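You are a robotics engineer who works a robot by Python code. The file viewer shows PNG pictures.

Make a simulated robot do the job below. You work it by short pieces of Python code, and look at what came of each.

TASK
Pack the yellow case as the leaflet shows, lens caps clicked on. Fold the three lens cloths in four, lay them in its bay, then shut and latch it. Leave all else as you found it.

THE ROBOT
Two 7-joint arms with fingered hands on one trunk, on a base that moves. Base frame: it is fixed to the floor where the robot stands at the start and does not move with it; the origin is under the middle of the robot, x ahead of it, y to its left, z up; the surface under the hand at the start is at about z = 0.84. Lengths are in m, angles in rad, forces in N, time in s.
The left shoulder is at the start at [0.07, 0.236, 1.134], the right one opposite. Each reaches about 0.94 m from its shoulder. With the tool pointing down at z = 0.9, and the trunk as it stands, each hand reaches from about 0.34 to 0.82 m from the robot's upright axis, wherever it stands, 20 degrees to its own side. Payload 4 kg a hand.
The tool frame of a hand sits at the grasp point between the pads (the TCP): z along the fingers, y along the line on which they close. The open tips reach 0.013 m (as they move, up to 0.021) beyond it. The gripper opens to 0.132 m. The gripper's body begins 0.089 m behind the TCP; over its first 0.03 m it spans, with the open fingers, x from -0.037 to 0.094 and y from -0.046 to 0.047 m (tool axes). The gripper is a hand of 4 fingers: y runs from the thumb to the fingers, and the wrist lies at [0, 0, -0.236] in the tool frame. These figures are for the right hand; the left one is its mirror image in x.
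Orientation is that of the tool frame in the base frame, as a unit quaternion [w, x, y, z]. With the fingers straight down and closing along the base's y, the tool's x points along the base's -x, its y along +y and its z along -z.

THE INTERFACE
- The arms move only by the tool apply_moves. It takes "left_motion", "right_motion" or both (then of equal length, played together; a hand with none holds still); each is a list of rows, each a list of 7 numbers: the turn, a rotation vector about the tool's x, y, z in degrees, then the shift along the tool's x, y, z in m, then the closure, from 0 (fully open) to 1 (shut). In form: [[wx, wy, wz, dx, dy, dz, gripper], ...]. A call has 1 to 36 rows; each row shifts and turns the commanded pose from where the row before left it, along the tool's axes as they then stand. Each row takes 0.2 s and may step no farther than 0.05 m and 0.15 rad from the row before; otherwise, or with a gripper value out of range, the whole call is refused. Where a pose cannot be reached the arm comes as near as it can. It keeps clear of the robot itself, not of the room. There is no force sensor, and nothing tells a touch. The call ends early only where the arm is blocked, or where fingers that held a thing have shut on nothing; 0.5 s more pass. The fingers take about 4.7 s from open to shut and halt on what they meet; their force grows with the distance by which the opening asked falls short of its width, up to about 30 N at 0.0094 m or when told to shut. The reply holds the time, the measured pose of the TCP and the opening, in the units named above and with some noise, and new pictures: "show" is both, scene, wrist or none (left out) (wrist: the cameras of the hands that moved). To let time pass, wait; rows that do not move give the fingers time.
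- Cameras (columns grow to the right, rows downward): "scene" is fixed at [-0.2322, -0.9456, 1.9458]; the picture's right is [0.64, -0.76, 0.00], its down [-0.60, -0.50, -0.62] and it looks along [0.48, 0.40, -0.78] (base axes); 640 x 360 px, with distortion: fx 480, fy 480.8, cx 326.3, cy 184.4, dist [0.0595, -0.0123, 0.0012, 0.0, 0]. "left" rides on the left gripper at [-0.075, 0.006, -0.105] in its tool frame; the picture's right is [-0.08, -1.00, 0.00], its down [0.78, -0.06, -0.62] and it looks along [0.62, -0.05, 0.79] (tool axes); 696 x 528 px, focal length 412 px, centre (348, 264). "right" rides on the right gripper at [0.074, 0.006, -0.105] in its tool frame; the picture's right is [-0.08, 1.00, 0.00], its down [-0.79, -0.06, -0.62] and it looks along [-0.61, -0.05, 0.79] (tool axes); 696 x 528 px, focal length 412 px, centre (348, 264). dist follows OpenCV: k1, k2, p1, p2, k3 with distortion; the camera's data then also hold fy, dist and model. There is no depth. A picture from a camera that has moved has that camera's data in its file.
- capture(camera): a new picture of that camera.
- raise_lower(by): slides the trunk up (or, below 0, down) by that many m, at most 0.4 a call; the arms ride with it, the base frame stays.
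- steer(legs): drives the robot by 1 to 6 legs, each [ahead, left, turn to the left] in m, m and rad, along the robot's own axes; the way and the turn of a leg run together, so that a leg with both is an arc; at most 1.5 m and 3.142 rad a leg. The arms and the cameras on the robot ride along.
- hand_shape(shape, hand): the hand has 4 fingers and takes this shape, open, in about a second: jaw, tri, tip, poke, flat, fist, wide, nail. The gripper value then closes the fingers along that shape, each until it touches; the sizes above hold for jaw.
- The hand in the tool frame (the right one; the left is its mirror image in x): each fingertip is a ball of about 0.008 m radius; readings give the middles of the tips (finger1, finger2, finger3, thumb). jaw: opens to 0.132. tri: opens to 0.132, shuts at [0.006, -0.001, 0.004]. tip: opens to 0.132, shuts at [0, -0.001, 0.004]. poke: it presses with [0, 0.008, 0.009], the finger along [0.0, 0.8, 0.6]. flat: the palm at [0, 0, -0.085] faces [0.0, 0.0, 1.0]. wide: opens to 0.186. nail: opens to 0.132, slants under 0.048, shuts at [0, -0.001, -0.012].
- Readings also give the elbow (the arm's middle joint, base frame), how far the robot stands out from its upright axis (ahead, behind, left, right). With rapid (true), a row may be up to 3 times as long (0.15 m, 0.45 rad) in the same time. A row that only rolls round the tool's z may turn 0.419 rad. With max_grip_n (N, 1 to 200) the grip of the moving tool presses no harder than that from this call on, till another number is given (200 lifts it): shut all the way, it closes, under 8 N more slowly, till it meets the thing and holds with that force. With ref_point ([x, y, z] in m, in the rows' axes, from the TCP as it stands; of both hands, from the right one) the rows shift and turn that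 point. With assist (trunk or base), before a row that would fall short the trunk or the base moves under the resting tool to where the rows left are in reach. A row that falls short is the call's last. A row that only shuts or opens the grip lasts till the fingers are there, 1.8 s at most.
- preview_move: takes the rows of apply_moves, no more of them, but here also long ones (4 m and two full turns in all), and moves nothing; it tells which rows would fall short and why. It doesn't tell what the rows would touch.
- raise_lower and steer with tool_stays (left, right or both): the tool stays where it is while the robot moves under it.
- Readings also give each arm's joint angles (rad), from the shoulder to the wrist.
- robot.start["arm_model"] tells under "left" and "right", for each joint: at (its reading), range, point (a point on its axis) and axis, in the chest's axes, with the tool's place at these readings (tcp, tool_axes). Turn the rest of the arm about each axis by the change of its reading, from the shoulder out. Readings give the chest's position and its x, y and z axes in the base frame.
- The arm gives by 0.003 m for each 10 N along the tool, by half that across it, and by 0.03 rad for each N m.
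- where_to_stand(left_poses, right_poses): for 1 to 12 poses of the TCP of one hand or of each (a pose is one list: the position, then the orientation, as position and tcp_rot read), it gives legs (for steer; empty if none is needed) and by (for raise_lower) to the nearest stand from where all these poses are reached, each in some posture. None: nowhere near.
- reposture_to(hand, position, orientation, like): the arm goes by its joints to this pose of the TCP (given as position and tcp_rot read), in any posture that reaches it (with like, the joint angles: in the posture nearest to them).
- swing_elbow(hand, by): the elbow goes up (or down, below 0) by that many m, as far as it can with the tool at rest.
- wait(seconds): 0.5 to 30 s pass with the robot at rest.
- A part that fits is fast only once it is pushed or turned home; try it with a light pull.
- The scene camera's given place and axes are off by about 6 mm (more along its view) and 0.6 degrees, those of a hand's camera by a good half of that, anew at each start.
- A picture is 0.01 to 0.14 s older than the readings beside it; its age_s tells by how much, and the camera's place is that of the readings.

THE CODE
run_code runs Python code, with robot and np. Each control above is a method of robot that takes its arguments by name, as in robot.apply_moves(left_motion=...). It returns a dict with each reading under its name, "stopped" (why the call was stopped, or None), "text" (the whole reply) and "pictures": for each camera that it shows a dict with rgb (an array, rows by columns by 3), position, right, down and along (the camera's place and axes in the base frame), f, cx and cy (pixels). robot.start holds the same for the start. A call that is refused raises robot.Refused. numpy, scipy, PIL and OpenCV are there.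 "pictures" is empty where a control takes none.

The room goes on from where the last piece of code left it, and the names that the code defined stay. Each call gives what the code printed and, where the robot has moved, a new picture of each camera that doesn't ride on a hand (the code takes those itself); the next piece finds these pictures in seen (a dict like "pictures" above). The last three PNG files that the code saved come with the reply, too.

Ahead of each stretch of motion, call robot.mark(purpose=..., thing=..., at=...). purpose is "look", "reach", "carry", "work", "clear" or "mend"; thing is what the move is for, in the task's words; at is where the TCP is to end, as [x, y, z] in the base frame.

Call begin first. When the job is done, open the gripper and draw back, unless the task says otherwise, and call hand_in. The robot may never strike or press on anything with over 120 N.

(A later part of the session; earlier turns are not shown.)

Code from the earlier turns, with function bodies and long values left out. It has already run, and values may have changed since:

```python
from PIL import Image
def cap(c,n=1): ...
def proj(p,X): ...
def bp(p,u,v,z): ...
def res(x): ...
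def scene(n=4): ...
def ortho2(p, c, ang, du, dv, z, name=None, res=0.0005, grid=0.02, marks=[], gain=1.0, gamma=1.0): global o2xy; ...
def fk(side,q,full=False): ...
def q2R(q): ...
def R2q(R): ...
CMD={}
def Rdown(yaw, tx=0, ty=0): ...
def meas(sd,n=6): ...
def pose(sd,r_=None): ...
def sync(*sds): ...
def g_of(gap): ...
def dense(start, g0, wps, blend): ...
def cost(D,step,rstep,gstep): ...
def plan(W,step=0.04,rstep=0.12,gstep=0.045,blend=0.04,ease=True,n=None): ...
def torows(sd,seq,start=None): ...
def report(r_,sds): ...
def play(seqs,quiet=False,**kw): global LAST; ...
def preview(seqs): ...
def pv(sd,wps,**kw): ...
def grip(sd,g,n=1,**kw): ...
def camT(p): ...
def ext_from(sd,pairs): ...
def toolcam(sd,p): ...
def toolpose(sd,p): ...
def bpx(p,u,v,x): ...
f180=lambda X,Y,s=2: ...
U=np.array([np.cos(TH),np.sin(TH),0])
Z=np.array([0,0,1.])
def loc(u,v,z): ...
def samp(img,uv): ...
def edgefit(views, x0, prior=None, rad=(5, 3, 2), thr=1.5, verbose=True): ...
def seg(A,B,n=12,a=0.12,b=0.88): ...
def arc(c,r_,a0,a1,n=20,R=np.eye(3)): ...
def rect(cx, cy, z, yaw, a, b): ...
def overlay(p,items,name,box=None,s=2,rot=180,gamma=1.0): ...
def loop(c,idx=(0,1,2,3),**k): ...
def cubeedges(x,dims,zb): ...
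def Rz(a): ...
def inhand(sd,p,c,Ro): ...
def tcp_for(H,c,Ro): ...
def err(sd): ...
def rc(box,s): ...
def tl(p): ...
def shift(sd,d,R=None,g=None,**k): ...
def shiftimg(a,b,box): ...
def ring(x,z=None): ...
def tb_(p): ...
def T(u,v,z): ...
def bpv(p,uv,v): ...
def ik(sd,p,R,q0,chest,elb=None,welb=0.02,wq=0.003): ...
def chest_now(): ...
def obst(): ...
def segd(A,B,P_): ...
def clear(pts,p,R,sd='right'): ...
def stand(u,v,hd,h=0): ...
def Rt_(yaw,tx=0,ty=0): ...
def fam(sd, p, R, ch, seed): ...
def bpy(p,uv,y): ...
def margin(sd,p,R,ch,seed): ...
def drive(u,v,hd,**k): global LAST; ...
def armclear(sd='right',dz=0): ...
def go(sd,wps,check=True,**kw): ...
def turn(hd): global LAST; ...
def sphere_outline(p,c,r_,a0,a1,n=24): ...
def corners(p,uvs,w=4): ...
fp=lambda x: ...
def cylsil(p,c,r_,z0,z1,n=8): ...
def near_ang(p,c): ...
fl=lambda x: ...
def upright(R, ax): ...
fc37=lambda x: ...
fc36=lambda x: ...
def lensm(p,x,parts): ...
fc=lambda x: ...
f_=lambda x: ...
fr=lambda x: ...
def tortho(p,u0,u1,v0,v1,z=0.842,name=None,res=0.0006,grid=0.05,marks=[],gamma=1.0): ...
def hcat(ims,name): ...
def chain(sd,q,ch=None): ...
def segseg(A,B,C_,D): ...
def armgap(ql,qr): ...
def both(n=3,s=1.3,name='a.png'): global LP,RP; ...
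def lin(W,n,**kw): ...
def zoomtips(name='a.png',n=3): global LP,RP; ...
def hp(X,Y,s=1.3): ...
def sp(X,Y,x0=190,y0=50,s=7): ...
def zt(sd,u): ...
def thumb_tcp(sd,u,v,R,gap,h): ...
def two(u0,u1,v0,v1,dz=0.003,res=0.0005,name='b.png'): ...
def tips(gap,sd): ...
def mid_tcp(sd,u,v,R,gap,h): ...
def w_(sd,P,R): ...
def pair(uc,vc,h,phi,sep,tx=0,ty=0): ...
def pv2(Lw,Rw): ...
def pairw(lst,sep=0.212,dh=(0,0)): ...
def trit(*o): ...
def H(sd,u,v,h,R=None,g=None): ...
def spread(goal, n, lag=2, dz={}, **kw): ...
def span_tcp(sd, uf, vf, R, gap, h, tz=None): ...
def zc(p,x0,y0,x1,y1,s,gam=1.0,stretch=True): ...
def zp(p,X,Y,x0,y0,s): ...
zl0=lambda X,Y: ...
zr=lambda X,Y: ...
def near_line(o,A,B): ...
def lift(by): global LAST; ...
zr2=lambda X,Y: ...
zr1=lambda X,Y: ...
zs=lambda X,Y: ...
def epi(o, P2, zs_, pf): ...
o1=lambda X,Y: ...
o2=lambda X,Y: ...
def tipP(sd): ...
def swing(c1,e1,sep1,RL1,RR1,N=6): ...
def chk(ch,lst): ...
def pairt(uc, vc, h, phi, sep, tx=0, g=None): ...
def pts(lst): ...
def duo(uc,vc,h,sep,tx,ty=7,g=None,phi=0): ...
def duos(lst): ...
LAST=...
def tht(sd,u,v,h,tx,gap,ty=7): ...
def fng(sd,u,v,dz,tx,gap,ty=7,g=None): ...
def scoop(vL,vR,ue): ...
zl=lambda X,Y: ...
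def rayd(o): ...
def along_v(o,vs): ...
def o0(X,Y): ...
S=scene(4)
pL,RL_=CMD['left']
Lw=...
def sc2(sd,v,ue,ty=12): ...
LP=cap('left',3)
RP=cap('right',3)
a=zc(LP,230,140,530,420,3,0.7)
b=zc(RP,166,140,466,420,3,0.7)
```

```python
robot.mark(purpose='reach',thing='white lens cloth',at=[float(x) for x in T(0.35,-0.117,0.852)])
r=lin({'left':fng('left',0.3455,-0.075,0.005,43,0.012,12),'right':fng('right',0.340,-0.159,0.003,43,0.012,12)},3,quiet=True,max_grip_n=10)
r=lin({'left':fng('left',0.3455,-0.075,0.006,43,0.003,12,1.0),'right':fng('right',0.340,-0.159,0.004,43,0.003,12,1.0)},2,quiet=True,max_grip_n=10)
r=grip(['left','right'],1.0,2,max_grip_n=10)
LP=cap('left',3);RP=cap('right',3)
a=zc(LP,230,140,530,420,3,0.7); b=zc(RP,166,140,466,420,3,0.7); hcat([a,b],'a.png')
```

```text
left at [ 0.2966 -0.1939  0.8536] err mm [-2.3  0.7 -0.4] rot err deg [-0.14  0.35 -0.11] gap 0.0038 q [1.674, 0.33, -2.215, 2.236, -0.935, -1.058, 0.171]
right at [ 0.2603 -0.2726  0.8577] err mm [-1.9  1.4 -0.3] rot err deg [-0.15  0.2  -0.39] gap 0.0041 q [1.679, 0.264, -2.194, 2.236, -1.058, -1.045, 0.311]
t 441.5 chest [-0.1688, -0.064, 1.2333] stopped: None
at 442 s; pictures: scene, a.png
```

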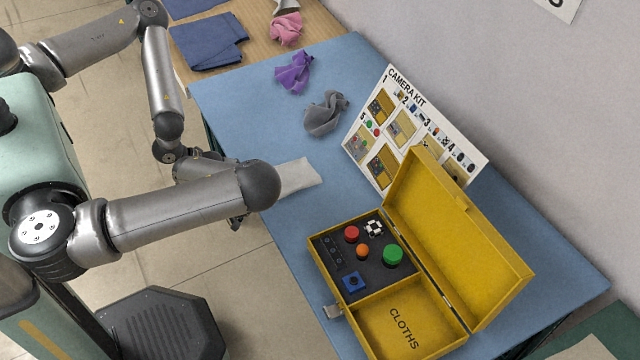

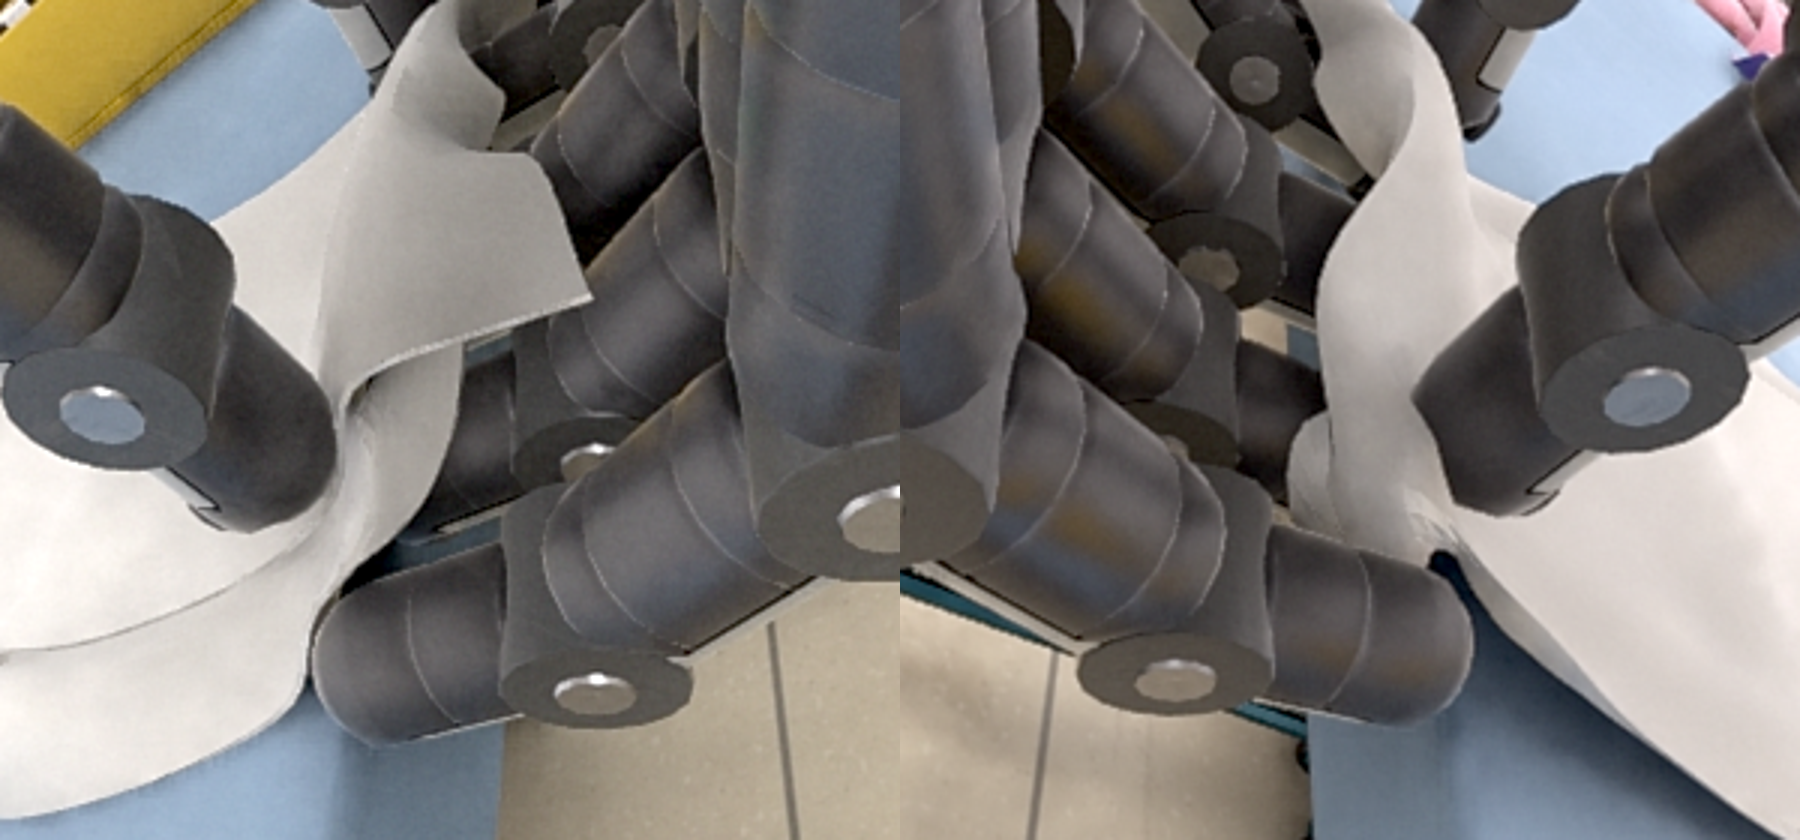

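```python
print(LAST['stands out'],LAST['trunk travel left (down, up)'])
qL=np.array(LAST['left_joint angles']); qR=np.array(LAST['right_joint angles'])
path=[(0.43,0.34,25),(0.47,0.25,15),(0.545,0.16,18),(0.625,0.10,25),(0.54,0.06,20),(0.51,0.025,10),(0.475,0.03,0)]
for su,sv in [(-0.10,-0.56),(-0.05,-0.56),(-0.05,-0.62),(-0.05,-0.675),(-0.09,-0.675),(0.0,-0.675)]:
    ch=stand(su,sv,0,0.10); out=[]
    for u,h,tx in path:
        L,R_=duo(u,-0.675,h,0.084,tx,12)
        out.append('%.2f/%.2f'%(margin('left',L[0],L[1],ch,qL)[0],margin('right',R_[0],R_[1],ch,qR)[0]))
    print(su,sv,out)
tortho(S,-0.3,1.1,-1.3,0.5,0.84,'c.png',0.002,0.1)
```

```text
[0.5, 0.29, 0.4, 0.38] [-0.713, 0.227]
-0.1 -0.56 ['0.40/0.39', '0.46/0.40', '0.40/0.50', '0.40/0.40', '0.47/0.40', '0.44/0.40', '0.40/0.40']
-0.05 -0.56 ['0.40/0.27', '0.40/0.40', '0.40/0.47', '0.46/0.40', '0.40/0.40', '0.40/0.40', '0.40/0.40']
-0.05 -0.62 ['0.40/0.30', '0.43/0.40', '0.40/0.45', '0.54/0.47', '0.55/0.46', '0.53/0.45', '0.52/0.48']
-0.05 -0.675 ['0.36/0.36', '0.40/0.40', '0.47/0.43', '0.51/0.54', '0.43/0.53', '0.40/0.52', '0.49/0.50']
-0.09 -0.675 ['0.43/0.40', '0.40/0.40', '0.49/0.45', '0.50/0.52', '0.49/0.52', '0.49/0.50', '0.40/0.51']
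0.0 -0.675 ['0.21/0.22', '0.36/0.36', '0.40/0.41', '0.51/0.56', '0.51/0.40', '0.49/0.53', '0.51/0.50']
at 442 s; pictures: c.png
```

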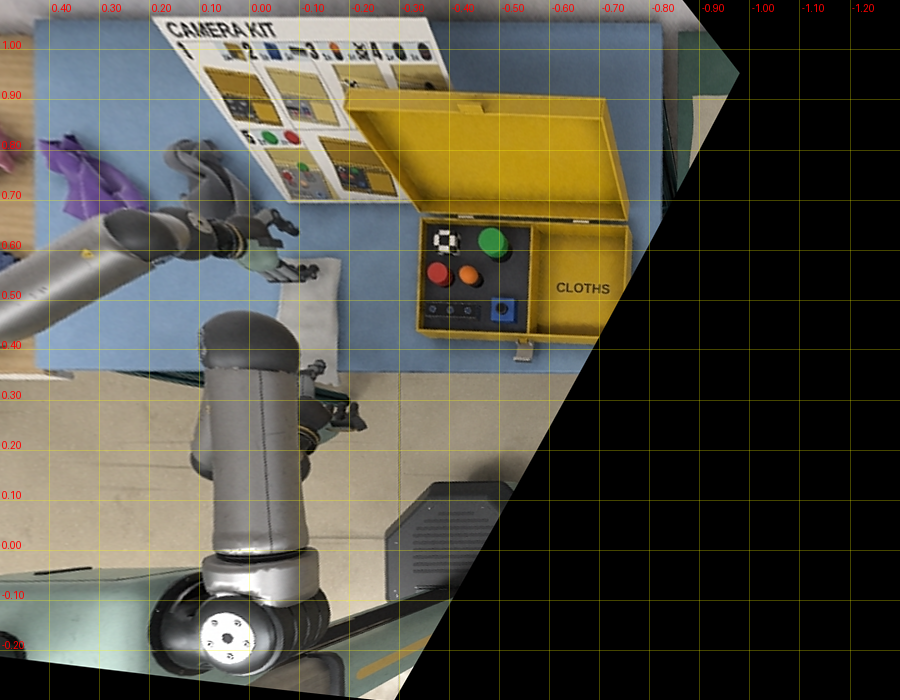

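```python
robot.mark(purpose='carry',thing='white lens cloth',at=[float(x) for x in T(0.43,-0.21,1.185)])
Lw,Rw=duos([(0.352,-0.117,0.05,0.085,36,12),(0.38,-0.12,0.15,0.086,26,12),(0.415,-0.14,0.26,0.086,20,12),(0.43,-0.21,0.345,0.086,20,12)])
r=go(None,(Lw,Rw),step=0.03)
both(3,1.3,'a.png')
```

```text
left at [ 0.3385 -0.3113  1.1827] err mm [-2.  -0.1 -0.3] rot err deg [0.02 0.24 0.24] gap 0.0029 q [2.262, 0.225, -1.749, 1.627, -1.232, 0.347, -0.072]
right at [ 0.309  -0.3904  1.1885] err mm [-0.4  1.  -0.5] rot err deg [-0.07  0.07  0.08] gap 0.0009 q [2.379, 0.644, -1.901, 1.845, -1.223, 0.405, -0.297]
t 445.3 chest [-0.169, -0.0651, 1.2335] stopped: None
at 446 s; pictures: scene, a.png
```

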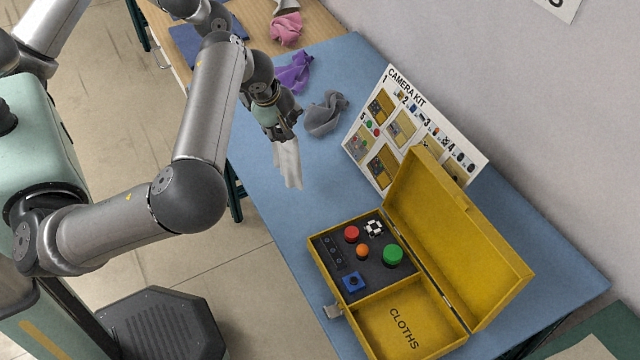

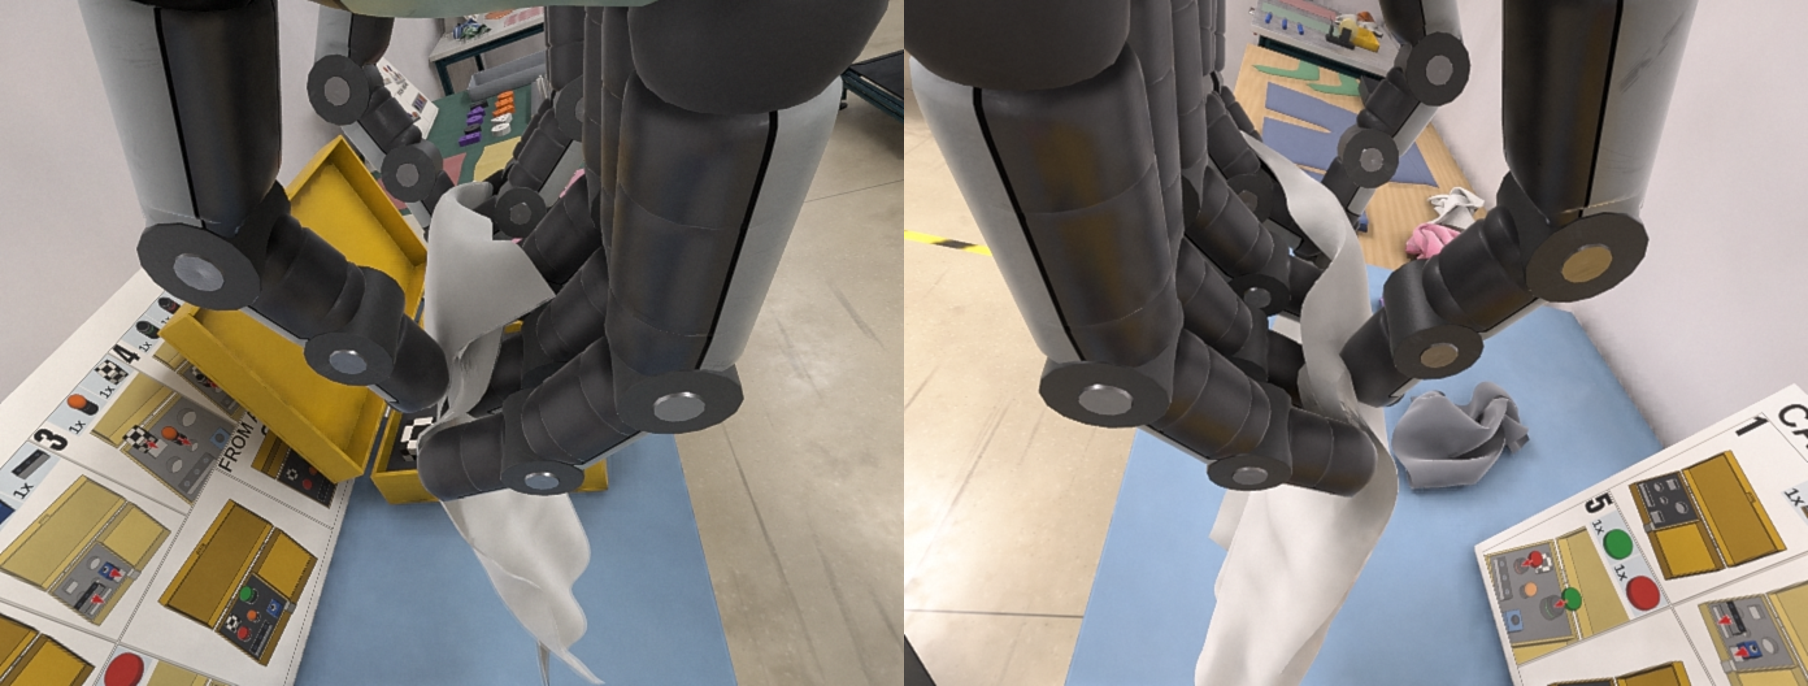

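```python
robot.mark(purpose='carry',thing='white lens cloth',at=[float(x) for x in T(0.47,-0.66,1.185)])
r=drive(-0.10,-0.572,0)
both(3,1.3,'a.png')
S=scene(4); Image.fromarray(S['rgb']).crop((200,100,560,360)).resize((1440,1040),Image.BICUBIC).save('b.png')
```

```text
leg [ 0.0431 -0.4502] 0.00399019857720212 now [-0.0967 -0.5721  0.    ] 0.17244891869878917 None
left [ 0.4698 -0.6153  1.1832] [2.262, 0.227, -1.749, 1.63, -1.234, 0.347, -0.072]
right [ 0.4711 -0.7     1.1895] [2.379, 0.644, -1.899, 1.845, -1.223, 0.405, -0.295]
at 450 s; pictures: scene, a.png, b.png
```

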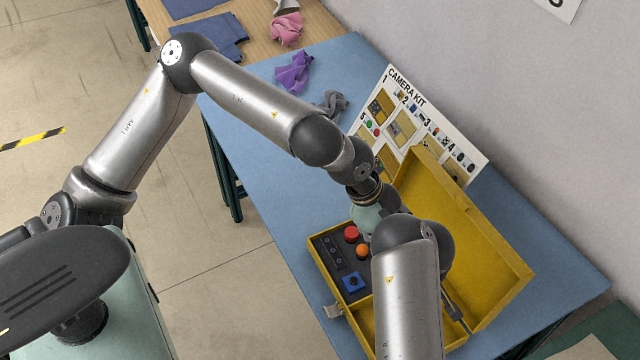

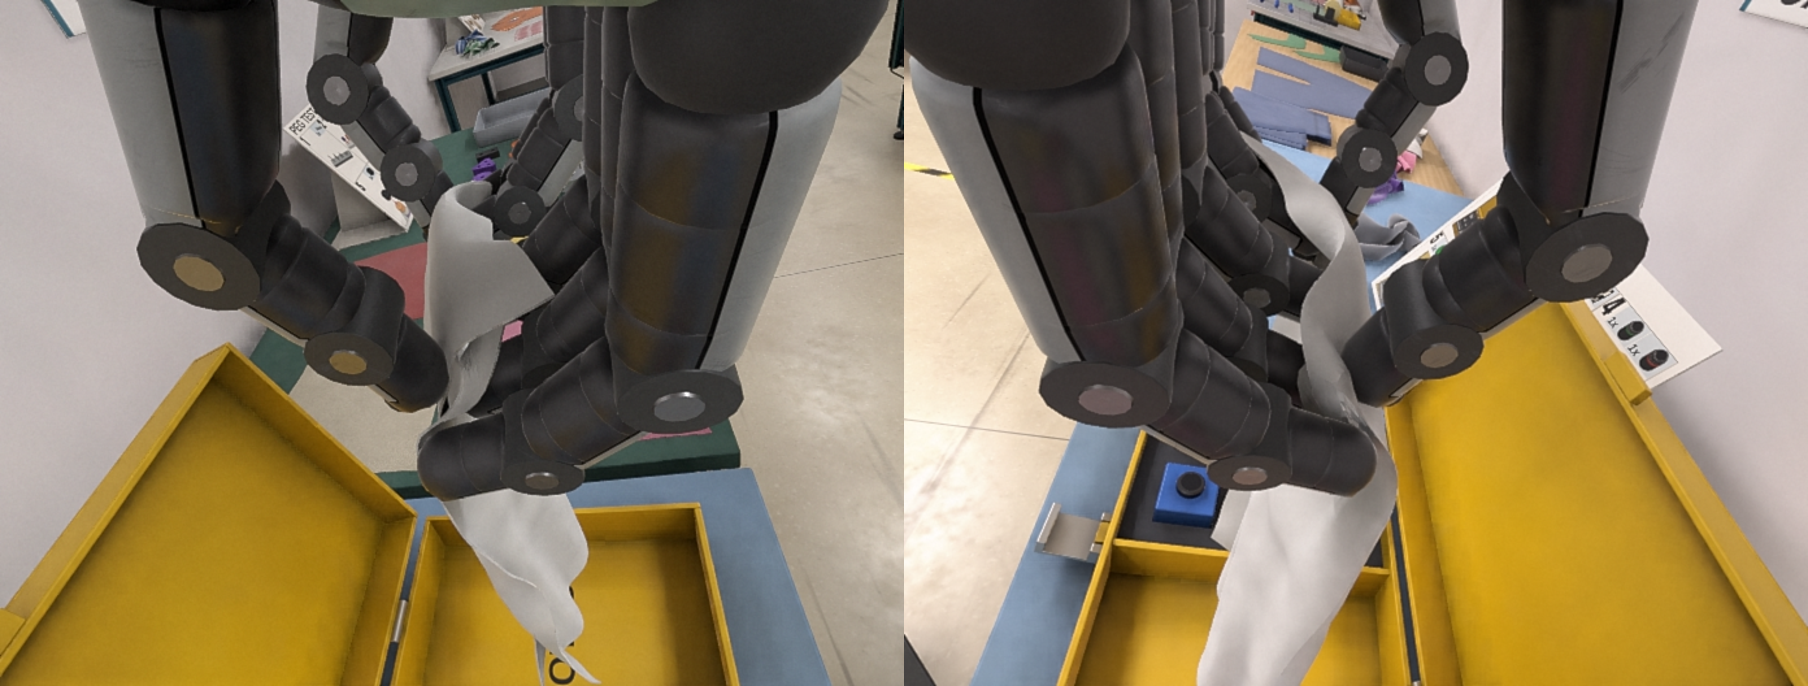

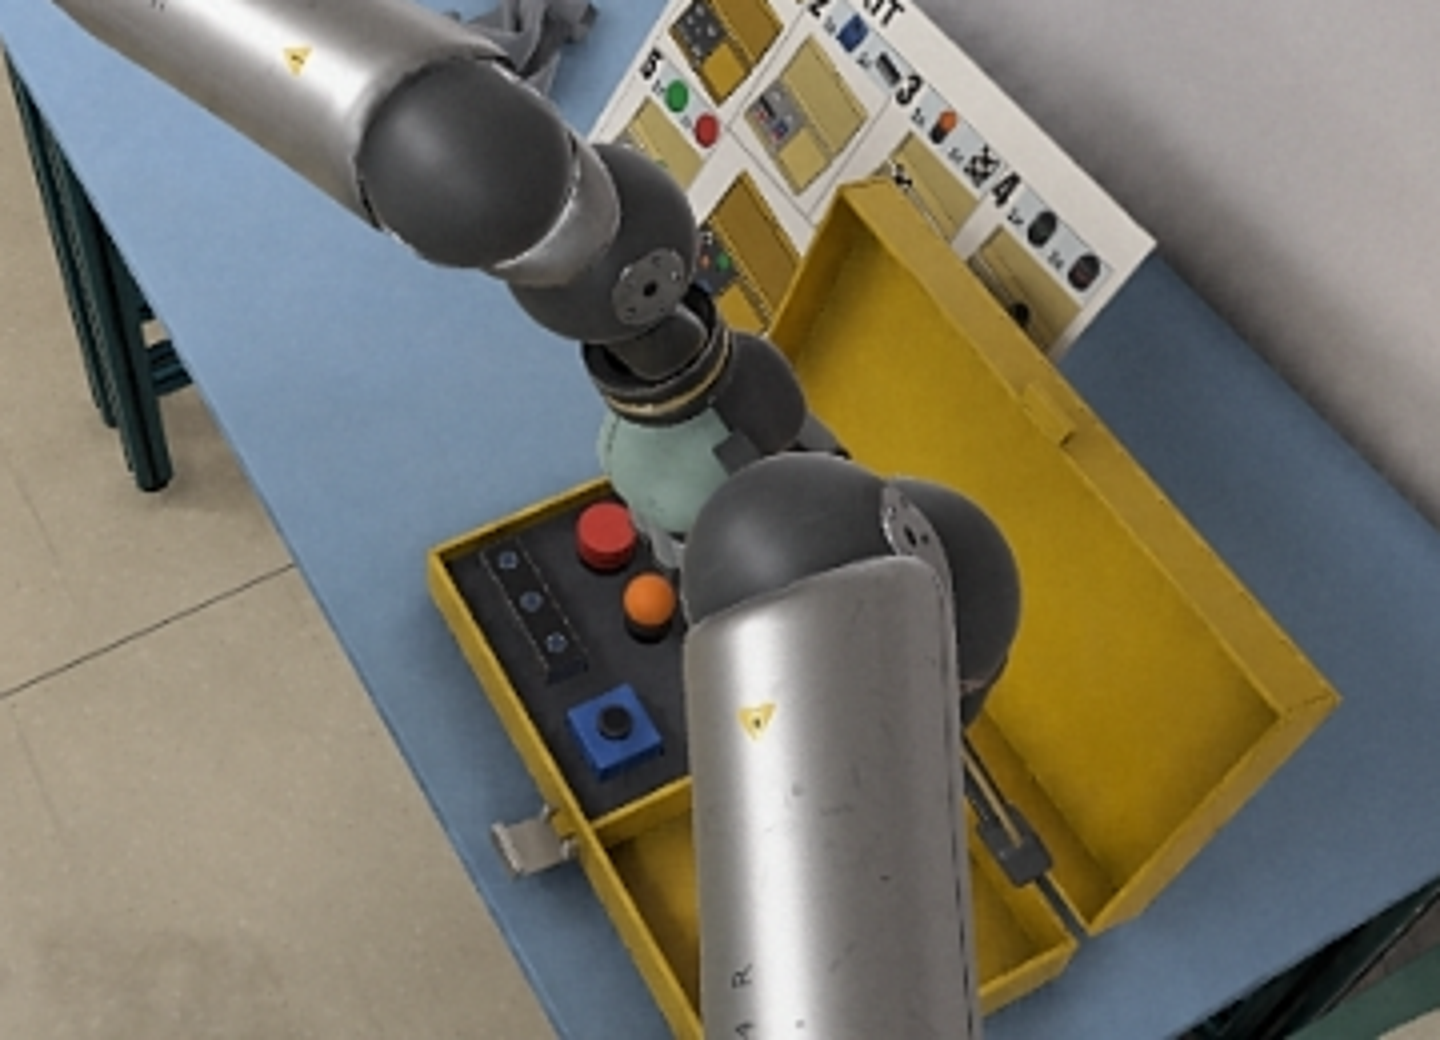

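```python
for nm,X,Y,z in [('near-right inner',696,510,0.881),('far-right inner',431,523,0.881),('near wall',731,680,0.881),('far wall',402,680,0.881),('div near',1118,546,0.887),('div far',1383,574,0.887),('near wall R',1070,680,0.887),('far wall R',1398,680,0.887)]:
    print(nm,np.round(tb_(bp(*hp(X,Y),z)),4))
print('floor corner near-right',np.round(tb_(bp(*hp(683,552),0.842)),4),'far-right',np.round(tb_(bp(*hp(440,562),0.842)),4))
print('hem tip L', along_v(hp(601,682),[-0.60,-0.61,-0.62]), along_v(hp(545,684),[-0.60,-0.61,-0.62]))
print('R', along_v(hp(1212,538),[-0.60,-0.61,-0.62]))
print(trit(hp(601,682),hp(1212,538)))
two(0.35,0.72,-0.82,-0.52,0.044,0.0005,'b.png')
```

```text
near-right inner [ 0.3982 -0.7656  0.881 ]
far-right inner [ 0.6106 -0.7751  0.881 ]
near wall [ 0.4042 -0.6531  0.881 ]
far wall [ 0.614  -0.6533  0.881 ]
div near [ 0.4099 -0.5841  0.887 ]
div far [ 0.6098 -0.5934  0.887 ]
near wall R [ 0.4016 -0.6683  0.887 ]
far wall R [ 0.6088 -0.669   0.887 ]
floor corner near-right [ 0.412  -0.7552  0.842 ] far-right [ 0.6143 -0.7608  0.842 ]
hem tip L [[0.46, -0.6, 1.034], [0.463, -0.61, 1.004], [0.467, -0.62, 0.975]] [[0.481, -0.6, 1.032], [0.488, -0.61, 1.002], [0.494, -0.62, 0.972]]
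R [[0.469, -0.6, 0.933], [0.467, -0.61, 0.95], [0.465, -0.62, 0.967]]
(array([ 0.4663, -0.6217,  0.9701]), array([0.0012, 0.0012]))
at 450 s; pictures: b.png
```

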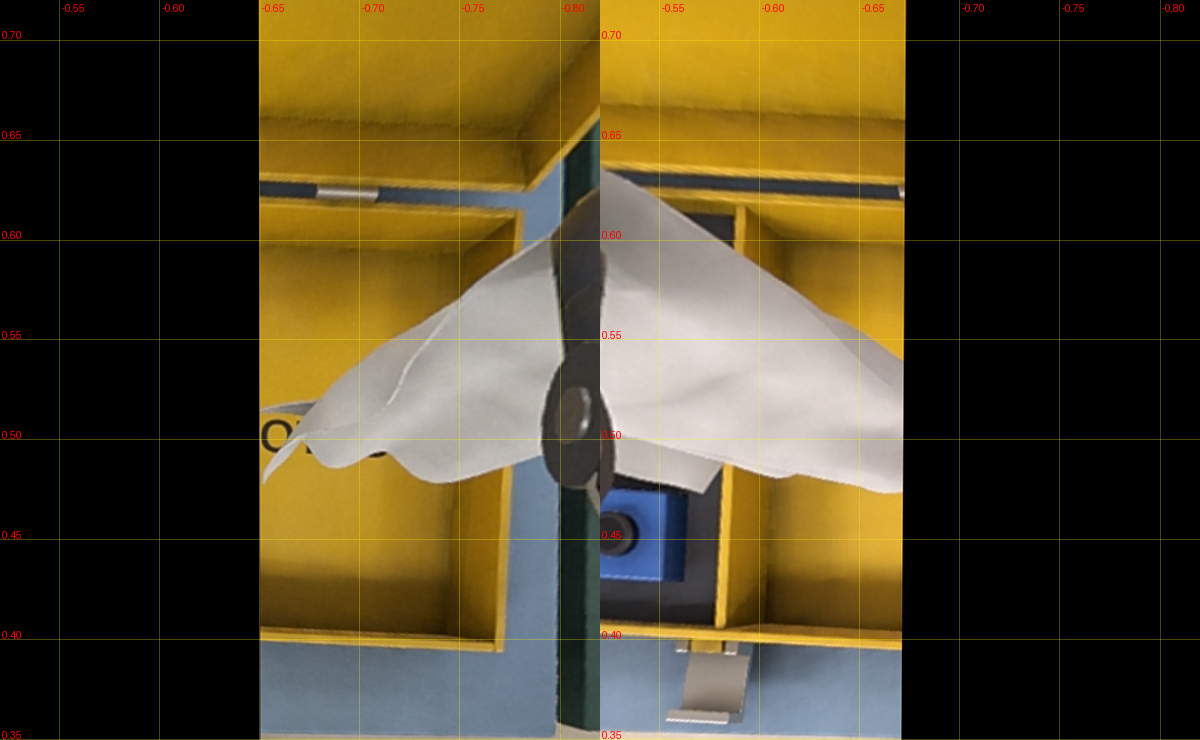

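```python
def bay(lst,u0=0.53,v0=-0.679,phi=-2.5,sep=0.087,ty=12):
    out=[]
    for it in lst:
        u,h,tx=it[:3]; g=it[3] if len(it)>3 else None
        out.append((u,v0+(u-u0)*np.tan(np.radians(phi)),h,sep,tx,ty,g,phi))
    return duos(out)
robot.mark(purpose='work',thing='white lens cloth',at=[float(x) for x in T(0.61,-0.68,0.94)])
Lw,Rw=bay([(0.442,0.275,18),(0.448,0.24,16),(0.478,0.212,16),(0.54,0.163,18),(0.598,0.116,22),(0.610,0.102,24)])
r=go(None,(Lw,Rw),step=0.016)
both(3,1.3,'a.png')
```

```text
left at [ 0.34   -0.8184  0.9391] err mm [ 0.6 -1.3 -0.9] rot err deg [-0.28 -0.29  0.32] gap 0.0029 q [1.798, 0.023, -2.037, 1.176, -0.862, 0.077, -0.368]
right at [ 0.305  -0.8984  0.946 ] err mm [ 0.6 -1.7  0. ] rot err deg [ 0.05 -0.03  0.13] gap 0.0012 q [1.878, 0.552, -2.093, 1.527, -0.824, 0.016, -0.511]
t 455.5 chest [-0.2918, -0.5017, 1.233] stopped: None
at 455 s; pictures: scene, a.png
```

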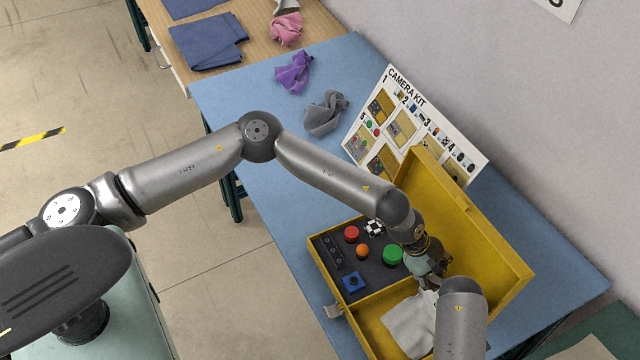

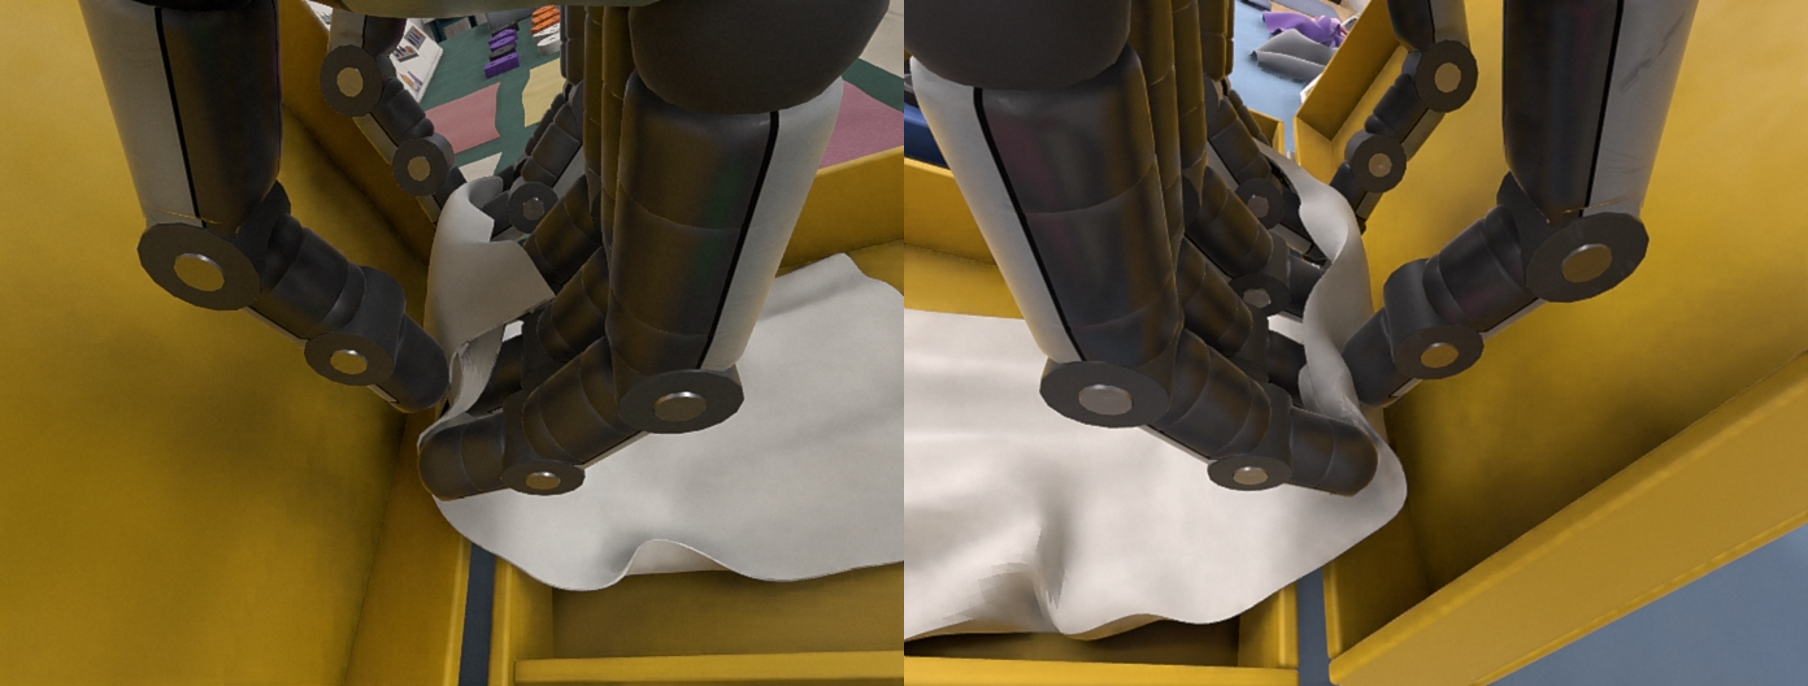

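```python
S=scene(4); Image.fromarray(S['rgb']).crop((330,240,510,360)).resize((1260,840),Image.BICUBIC).save('b.png')
tortho(S,0.36,0.70,-0.82,-0.52,0.852,'c.png',0.0005)
print(np.round(tb_(bp(*hp(845,254),0.848)),4))
```

```text
[ 0.4752 -0.7592  0.848 ]
at 455 s; pictures: b.png, c.png
```

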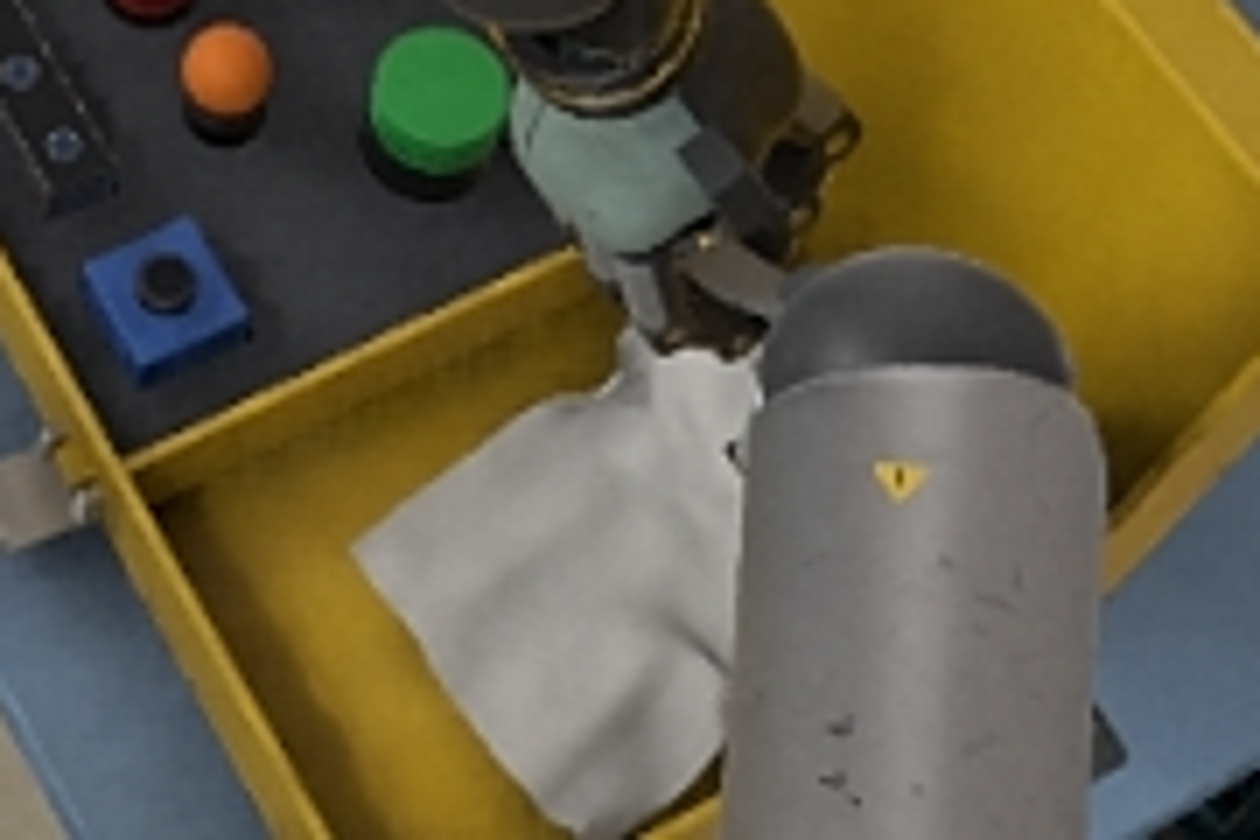

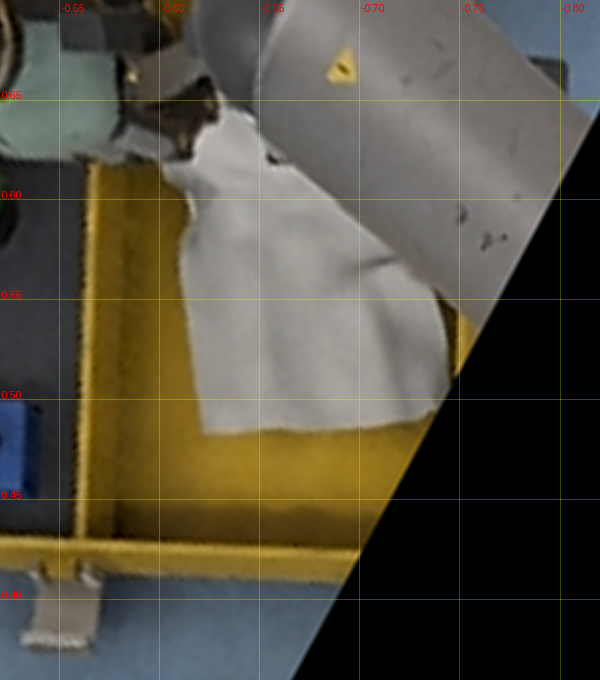

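```python
robot.mark(purpose='work',thing='white lens cloth',at=[float(x) for x in T(0.50,-0.682,0.875)])
Lw,Rw=bay([(0.578,0.096,22),(0.535,0.070,18),(0.503,0.034,10)],v0=-0.683,sep=0.086,ty=10)
r=go(None,(Lw,Rw),step=0.012)
both(3,1.3,'a.png')
```

```text
left at [ 0.2407 -0.7784  0.8719] err mm [ 1.  -0.2 -0.1] rot err deg [-0.17  0.15  0.2 ] gap 0.0029 q [1.737, 0.049, -2.026, 1.356, -0.942, 0.133, -0.255]
right at [ 0.206  -0.8586  0.8779] err mm [ 0.9 -1.7 -0.1] rot err deg [-0.21  0.08  0.15] gap 0.0009 q [1.829, 0.581, -2.122, 1.691, -0.911, 0.077, -0.41]
t 458.3 chest [-0.2919, -0.5016, 1.2325] stopped: None
at 458 s; pictures: scene, a.png
```

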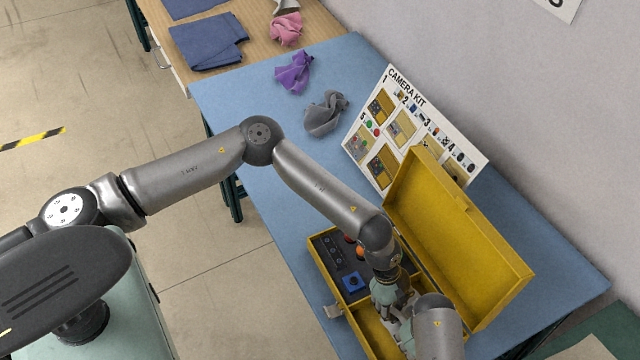

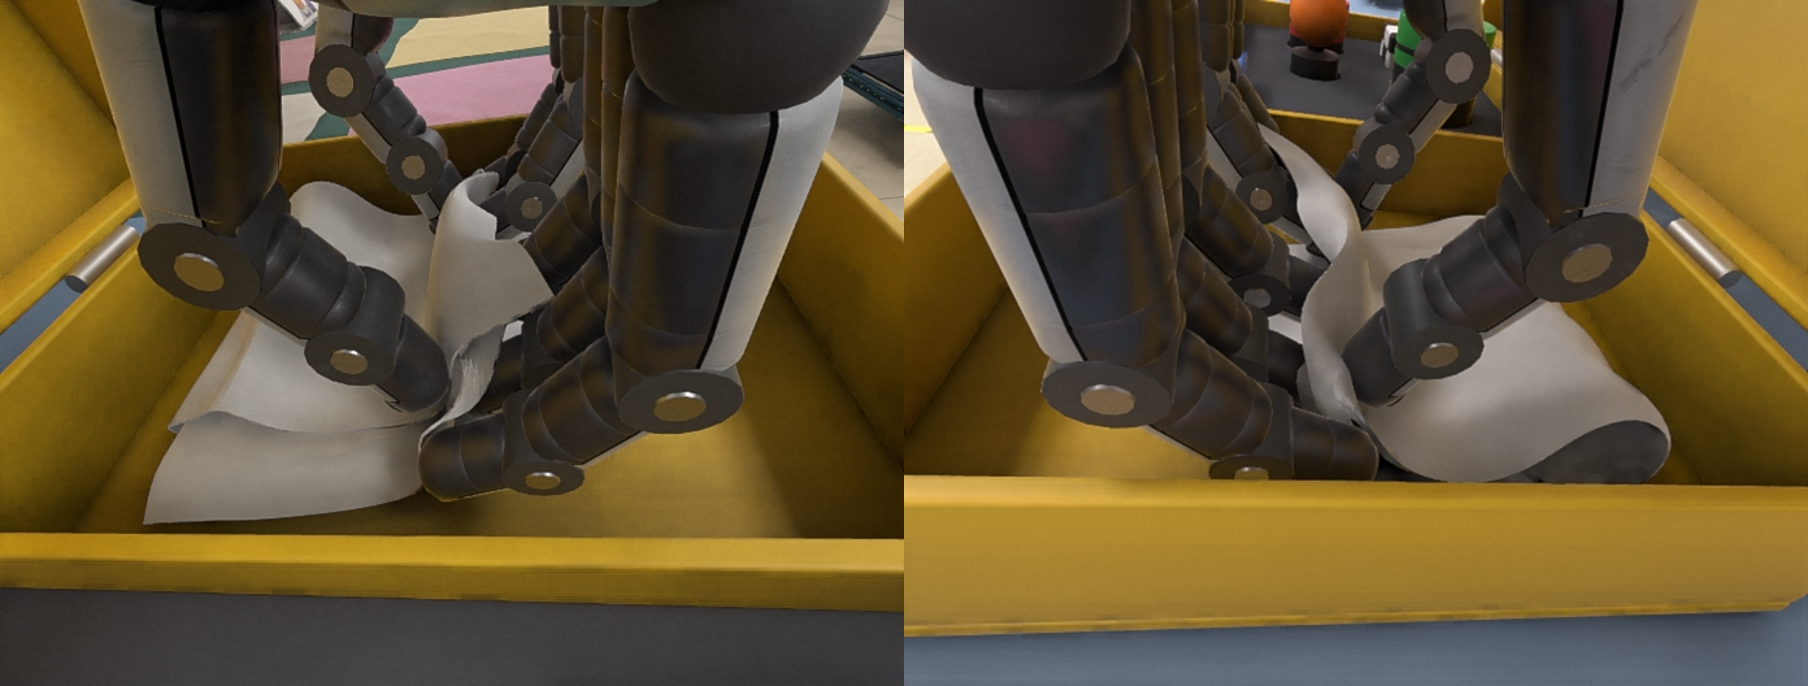

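```python
for nm,X,Y,z in [('fold L tip',145,522,0.852),('fold L2',170,430,0.855),('floor right of finger',590,490,0.845),('fold R',1668,440,0.865),('fold far R',1565,310,0.862)]:
    print(nm,np.round(tb_(bp(*hp(X,Y),z)),4))
S=scene(4); Image.fromarray(S['rgb']).crop((330,240,510,360)).resize((1260,840),Image.BICUBIC).save('b.png')
for P_ in [T(0.47,-0.63,0.845),T(0.47,-0.66,0.845),T(0.47,-0.75,0.845)]:
    uv=proj(LP,P_); print((695-uv[0])*1.3,(527-uv[1])*1.3)
```

```text
fold L tip [ 0.5846 -0.6128  0.852 ]
fold L2 [ 0.5891 -0.6399  0.855 ]
floor right of finger [ 0.4753 -0.62    0.845 ]
fold R [ 0.5883 -0.7402  0.865 ]
fold far R [ 0.5869 -0.6803  0.862 ]
605.0245951085891 453.8561642375519
587.4073557994301 370.5212446241929
555.7071305256185 220.56950255158566
at 458 s; pictures: b.png
```

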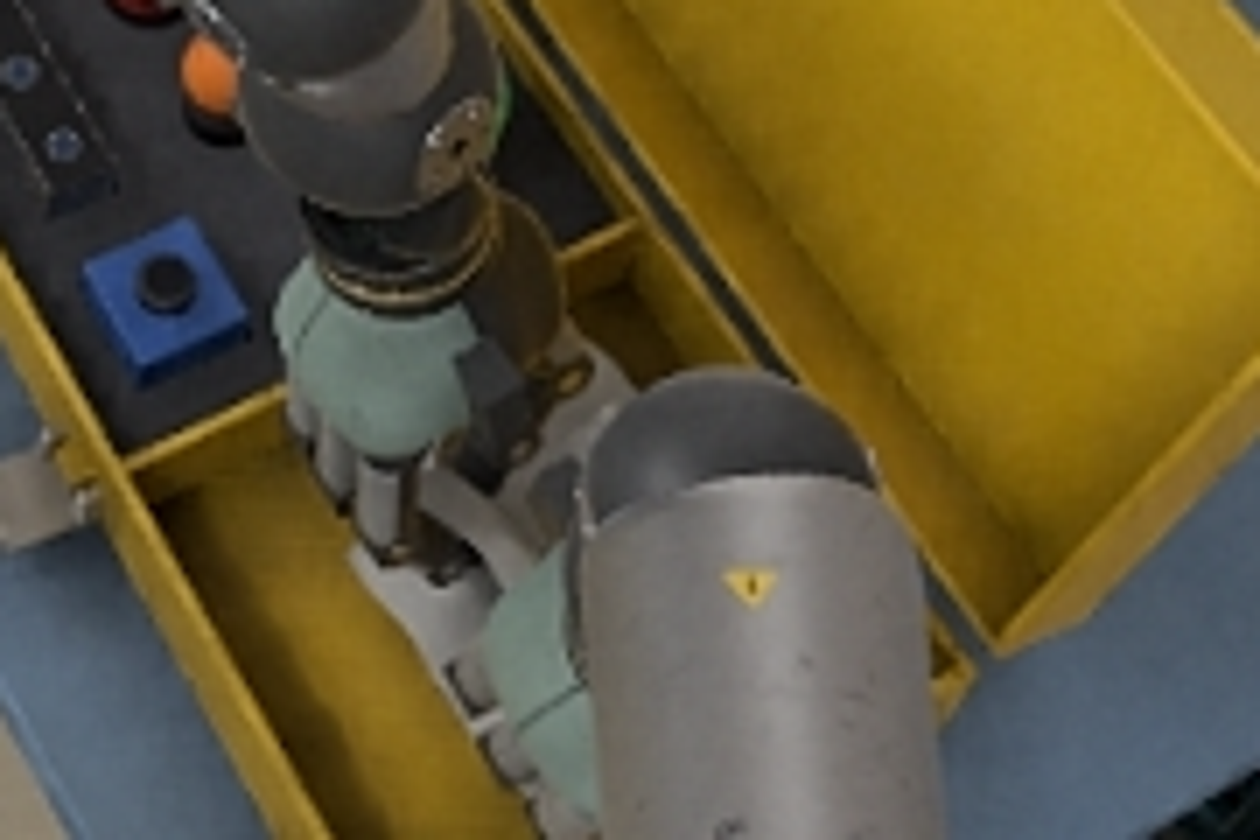

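```python
robot.mark(purpose='clear',thing='white lens cloth',at=[float(x) for x in T(0.46,-0.68,0.96)])
Lw,Rw=bay([(0.498,0.028,4)],v0=-0.683,sep=0.087,ty=9)
r=go(None,(Lw,Rw),step=0.012,quiet=True)
g14=float(g_of(0.015))
r=lin({'left':(None,None,g14),'right':(None,None,g14)},4,quiet=True)
print(LAST['left_finger_gap'],LAST['right_finger_gap'])
Lw,Rw=bay([(0.480,0.028,-2),(0.463,0.030,-6),(0.452,0.045,-6),(0.450,0.11,0)],v0=-0.683,sep=0.087,ty=9)
r=go(None,(Lw,Rw),step=0.008)
both(3,1.3,'a.png')
S=scene(4); Image.fromarray(S['rgb']).crop((330,240,510,360)).resize((1260,840),Image.BICUBIC).save('b.png')
```

```text
0.0142 0.0148
left at [ 0.1917 -0.7568  0.948 ] err mm [ 0.4 -0.4  0. ] rot err deg [-0.18 -0.34  0.02] gap 0.0148 q [1.862, 0.066, -1.93, 1.428, -1.117, 0.37, -0.202]
right at [ 0.1561 -0.8383  0.9541] err mm [-0.2 -2.2  0.1] rot err deg [-0.1  -0.1  -0.12] gap 0.0154 q [1.974, 0.604, -2.059, 1.773, -1.105, 0.33, -0.351]
t 464.0 chest [-0.2927, -0.5017, 1.2338] stopped: None
at 464 s; pictures: scene, a.png, b.png
```

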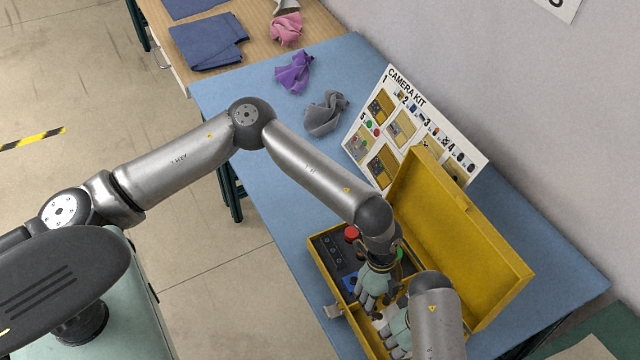

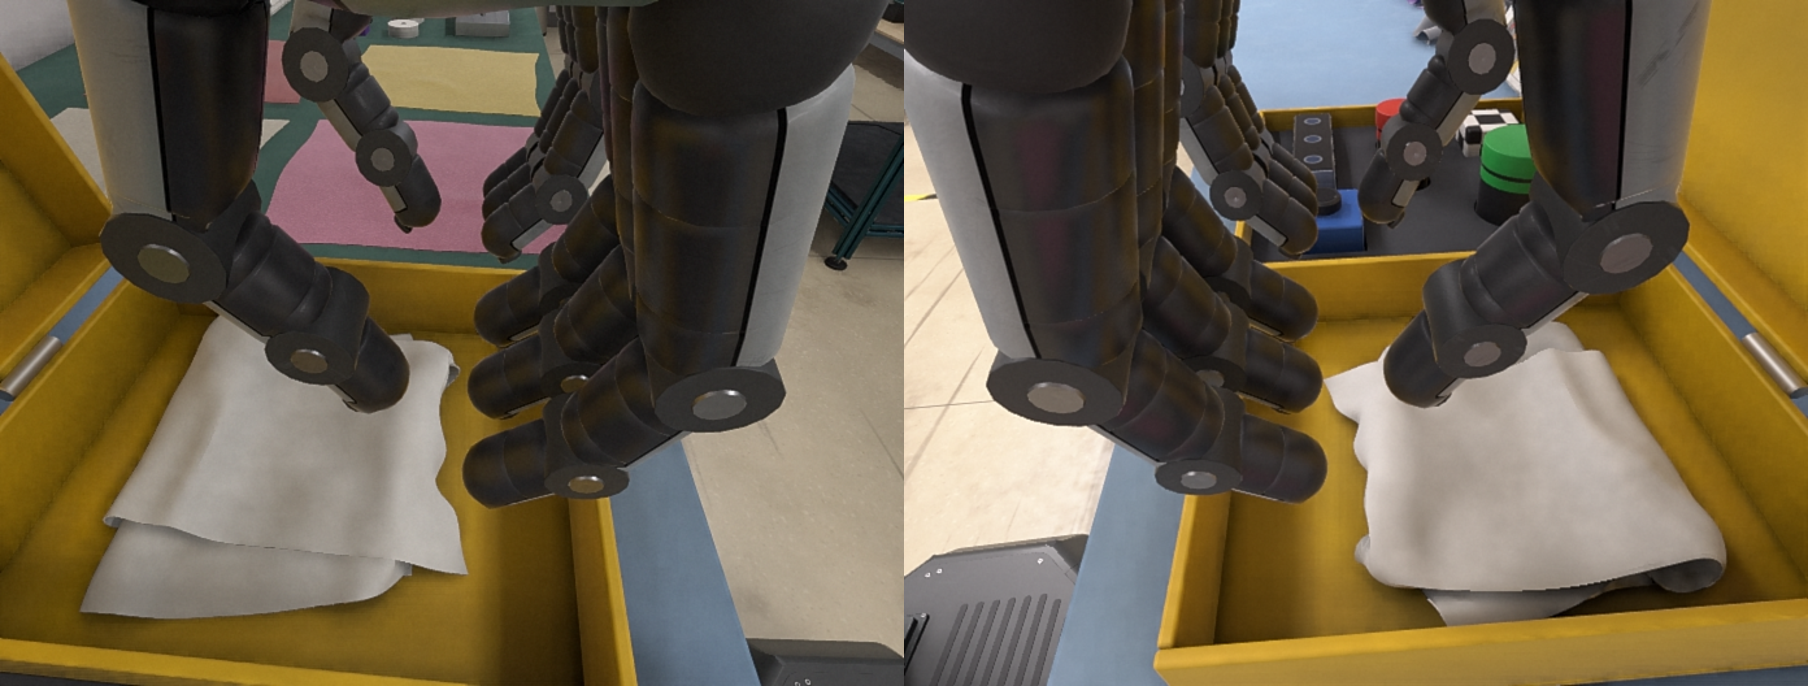

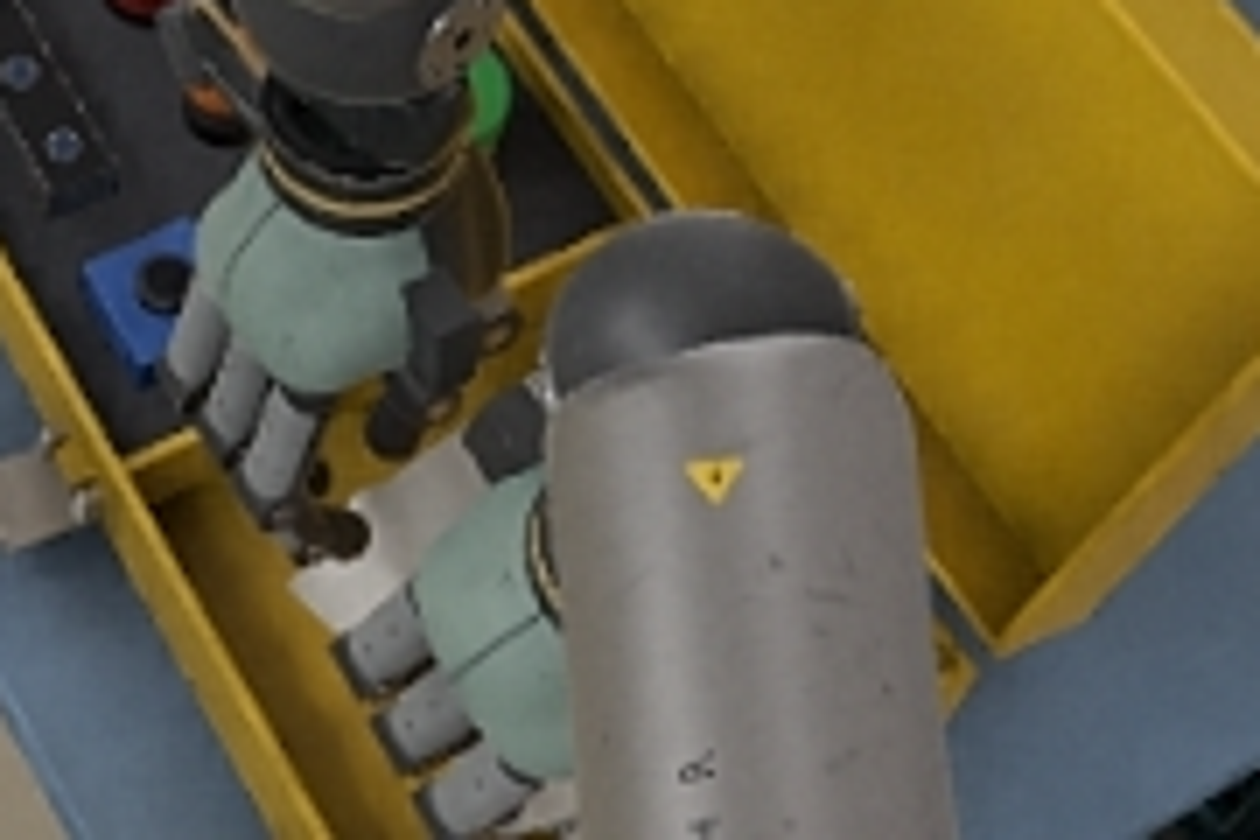

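```python
two(0.38,0.64,-0.80,-0.56,0.016,0.0004,'b.png')
S=scene(6)
Image.fromarray(S['rgb']).crop((260,35,370,150)).resize((1100,1150),Image.BICUBIC).save('a.png')
tortho(S,0.50,0.90,-0.10,0.45,0.855,'c.png',0.0005)
```

```text
at 464 s; pictures: b.png, a.png, c.png
```

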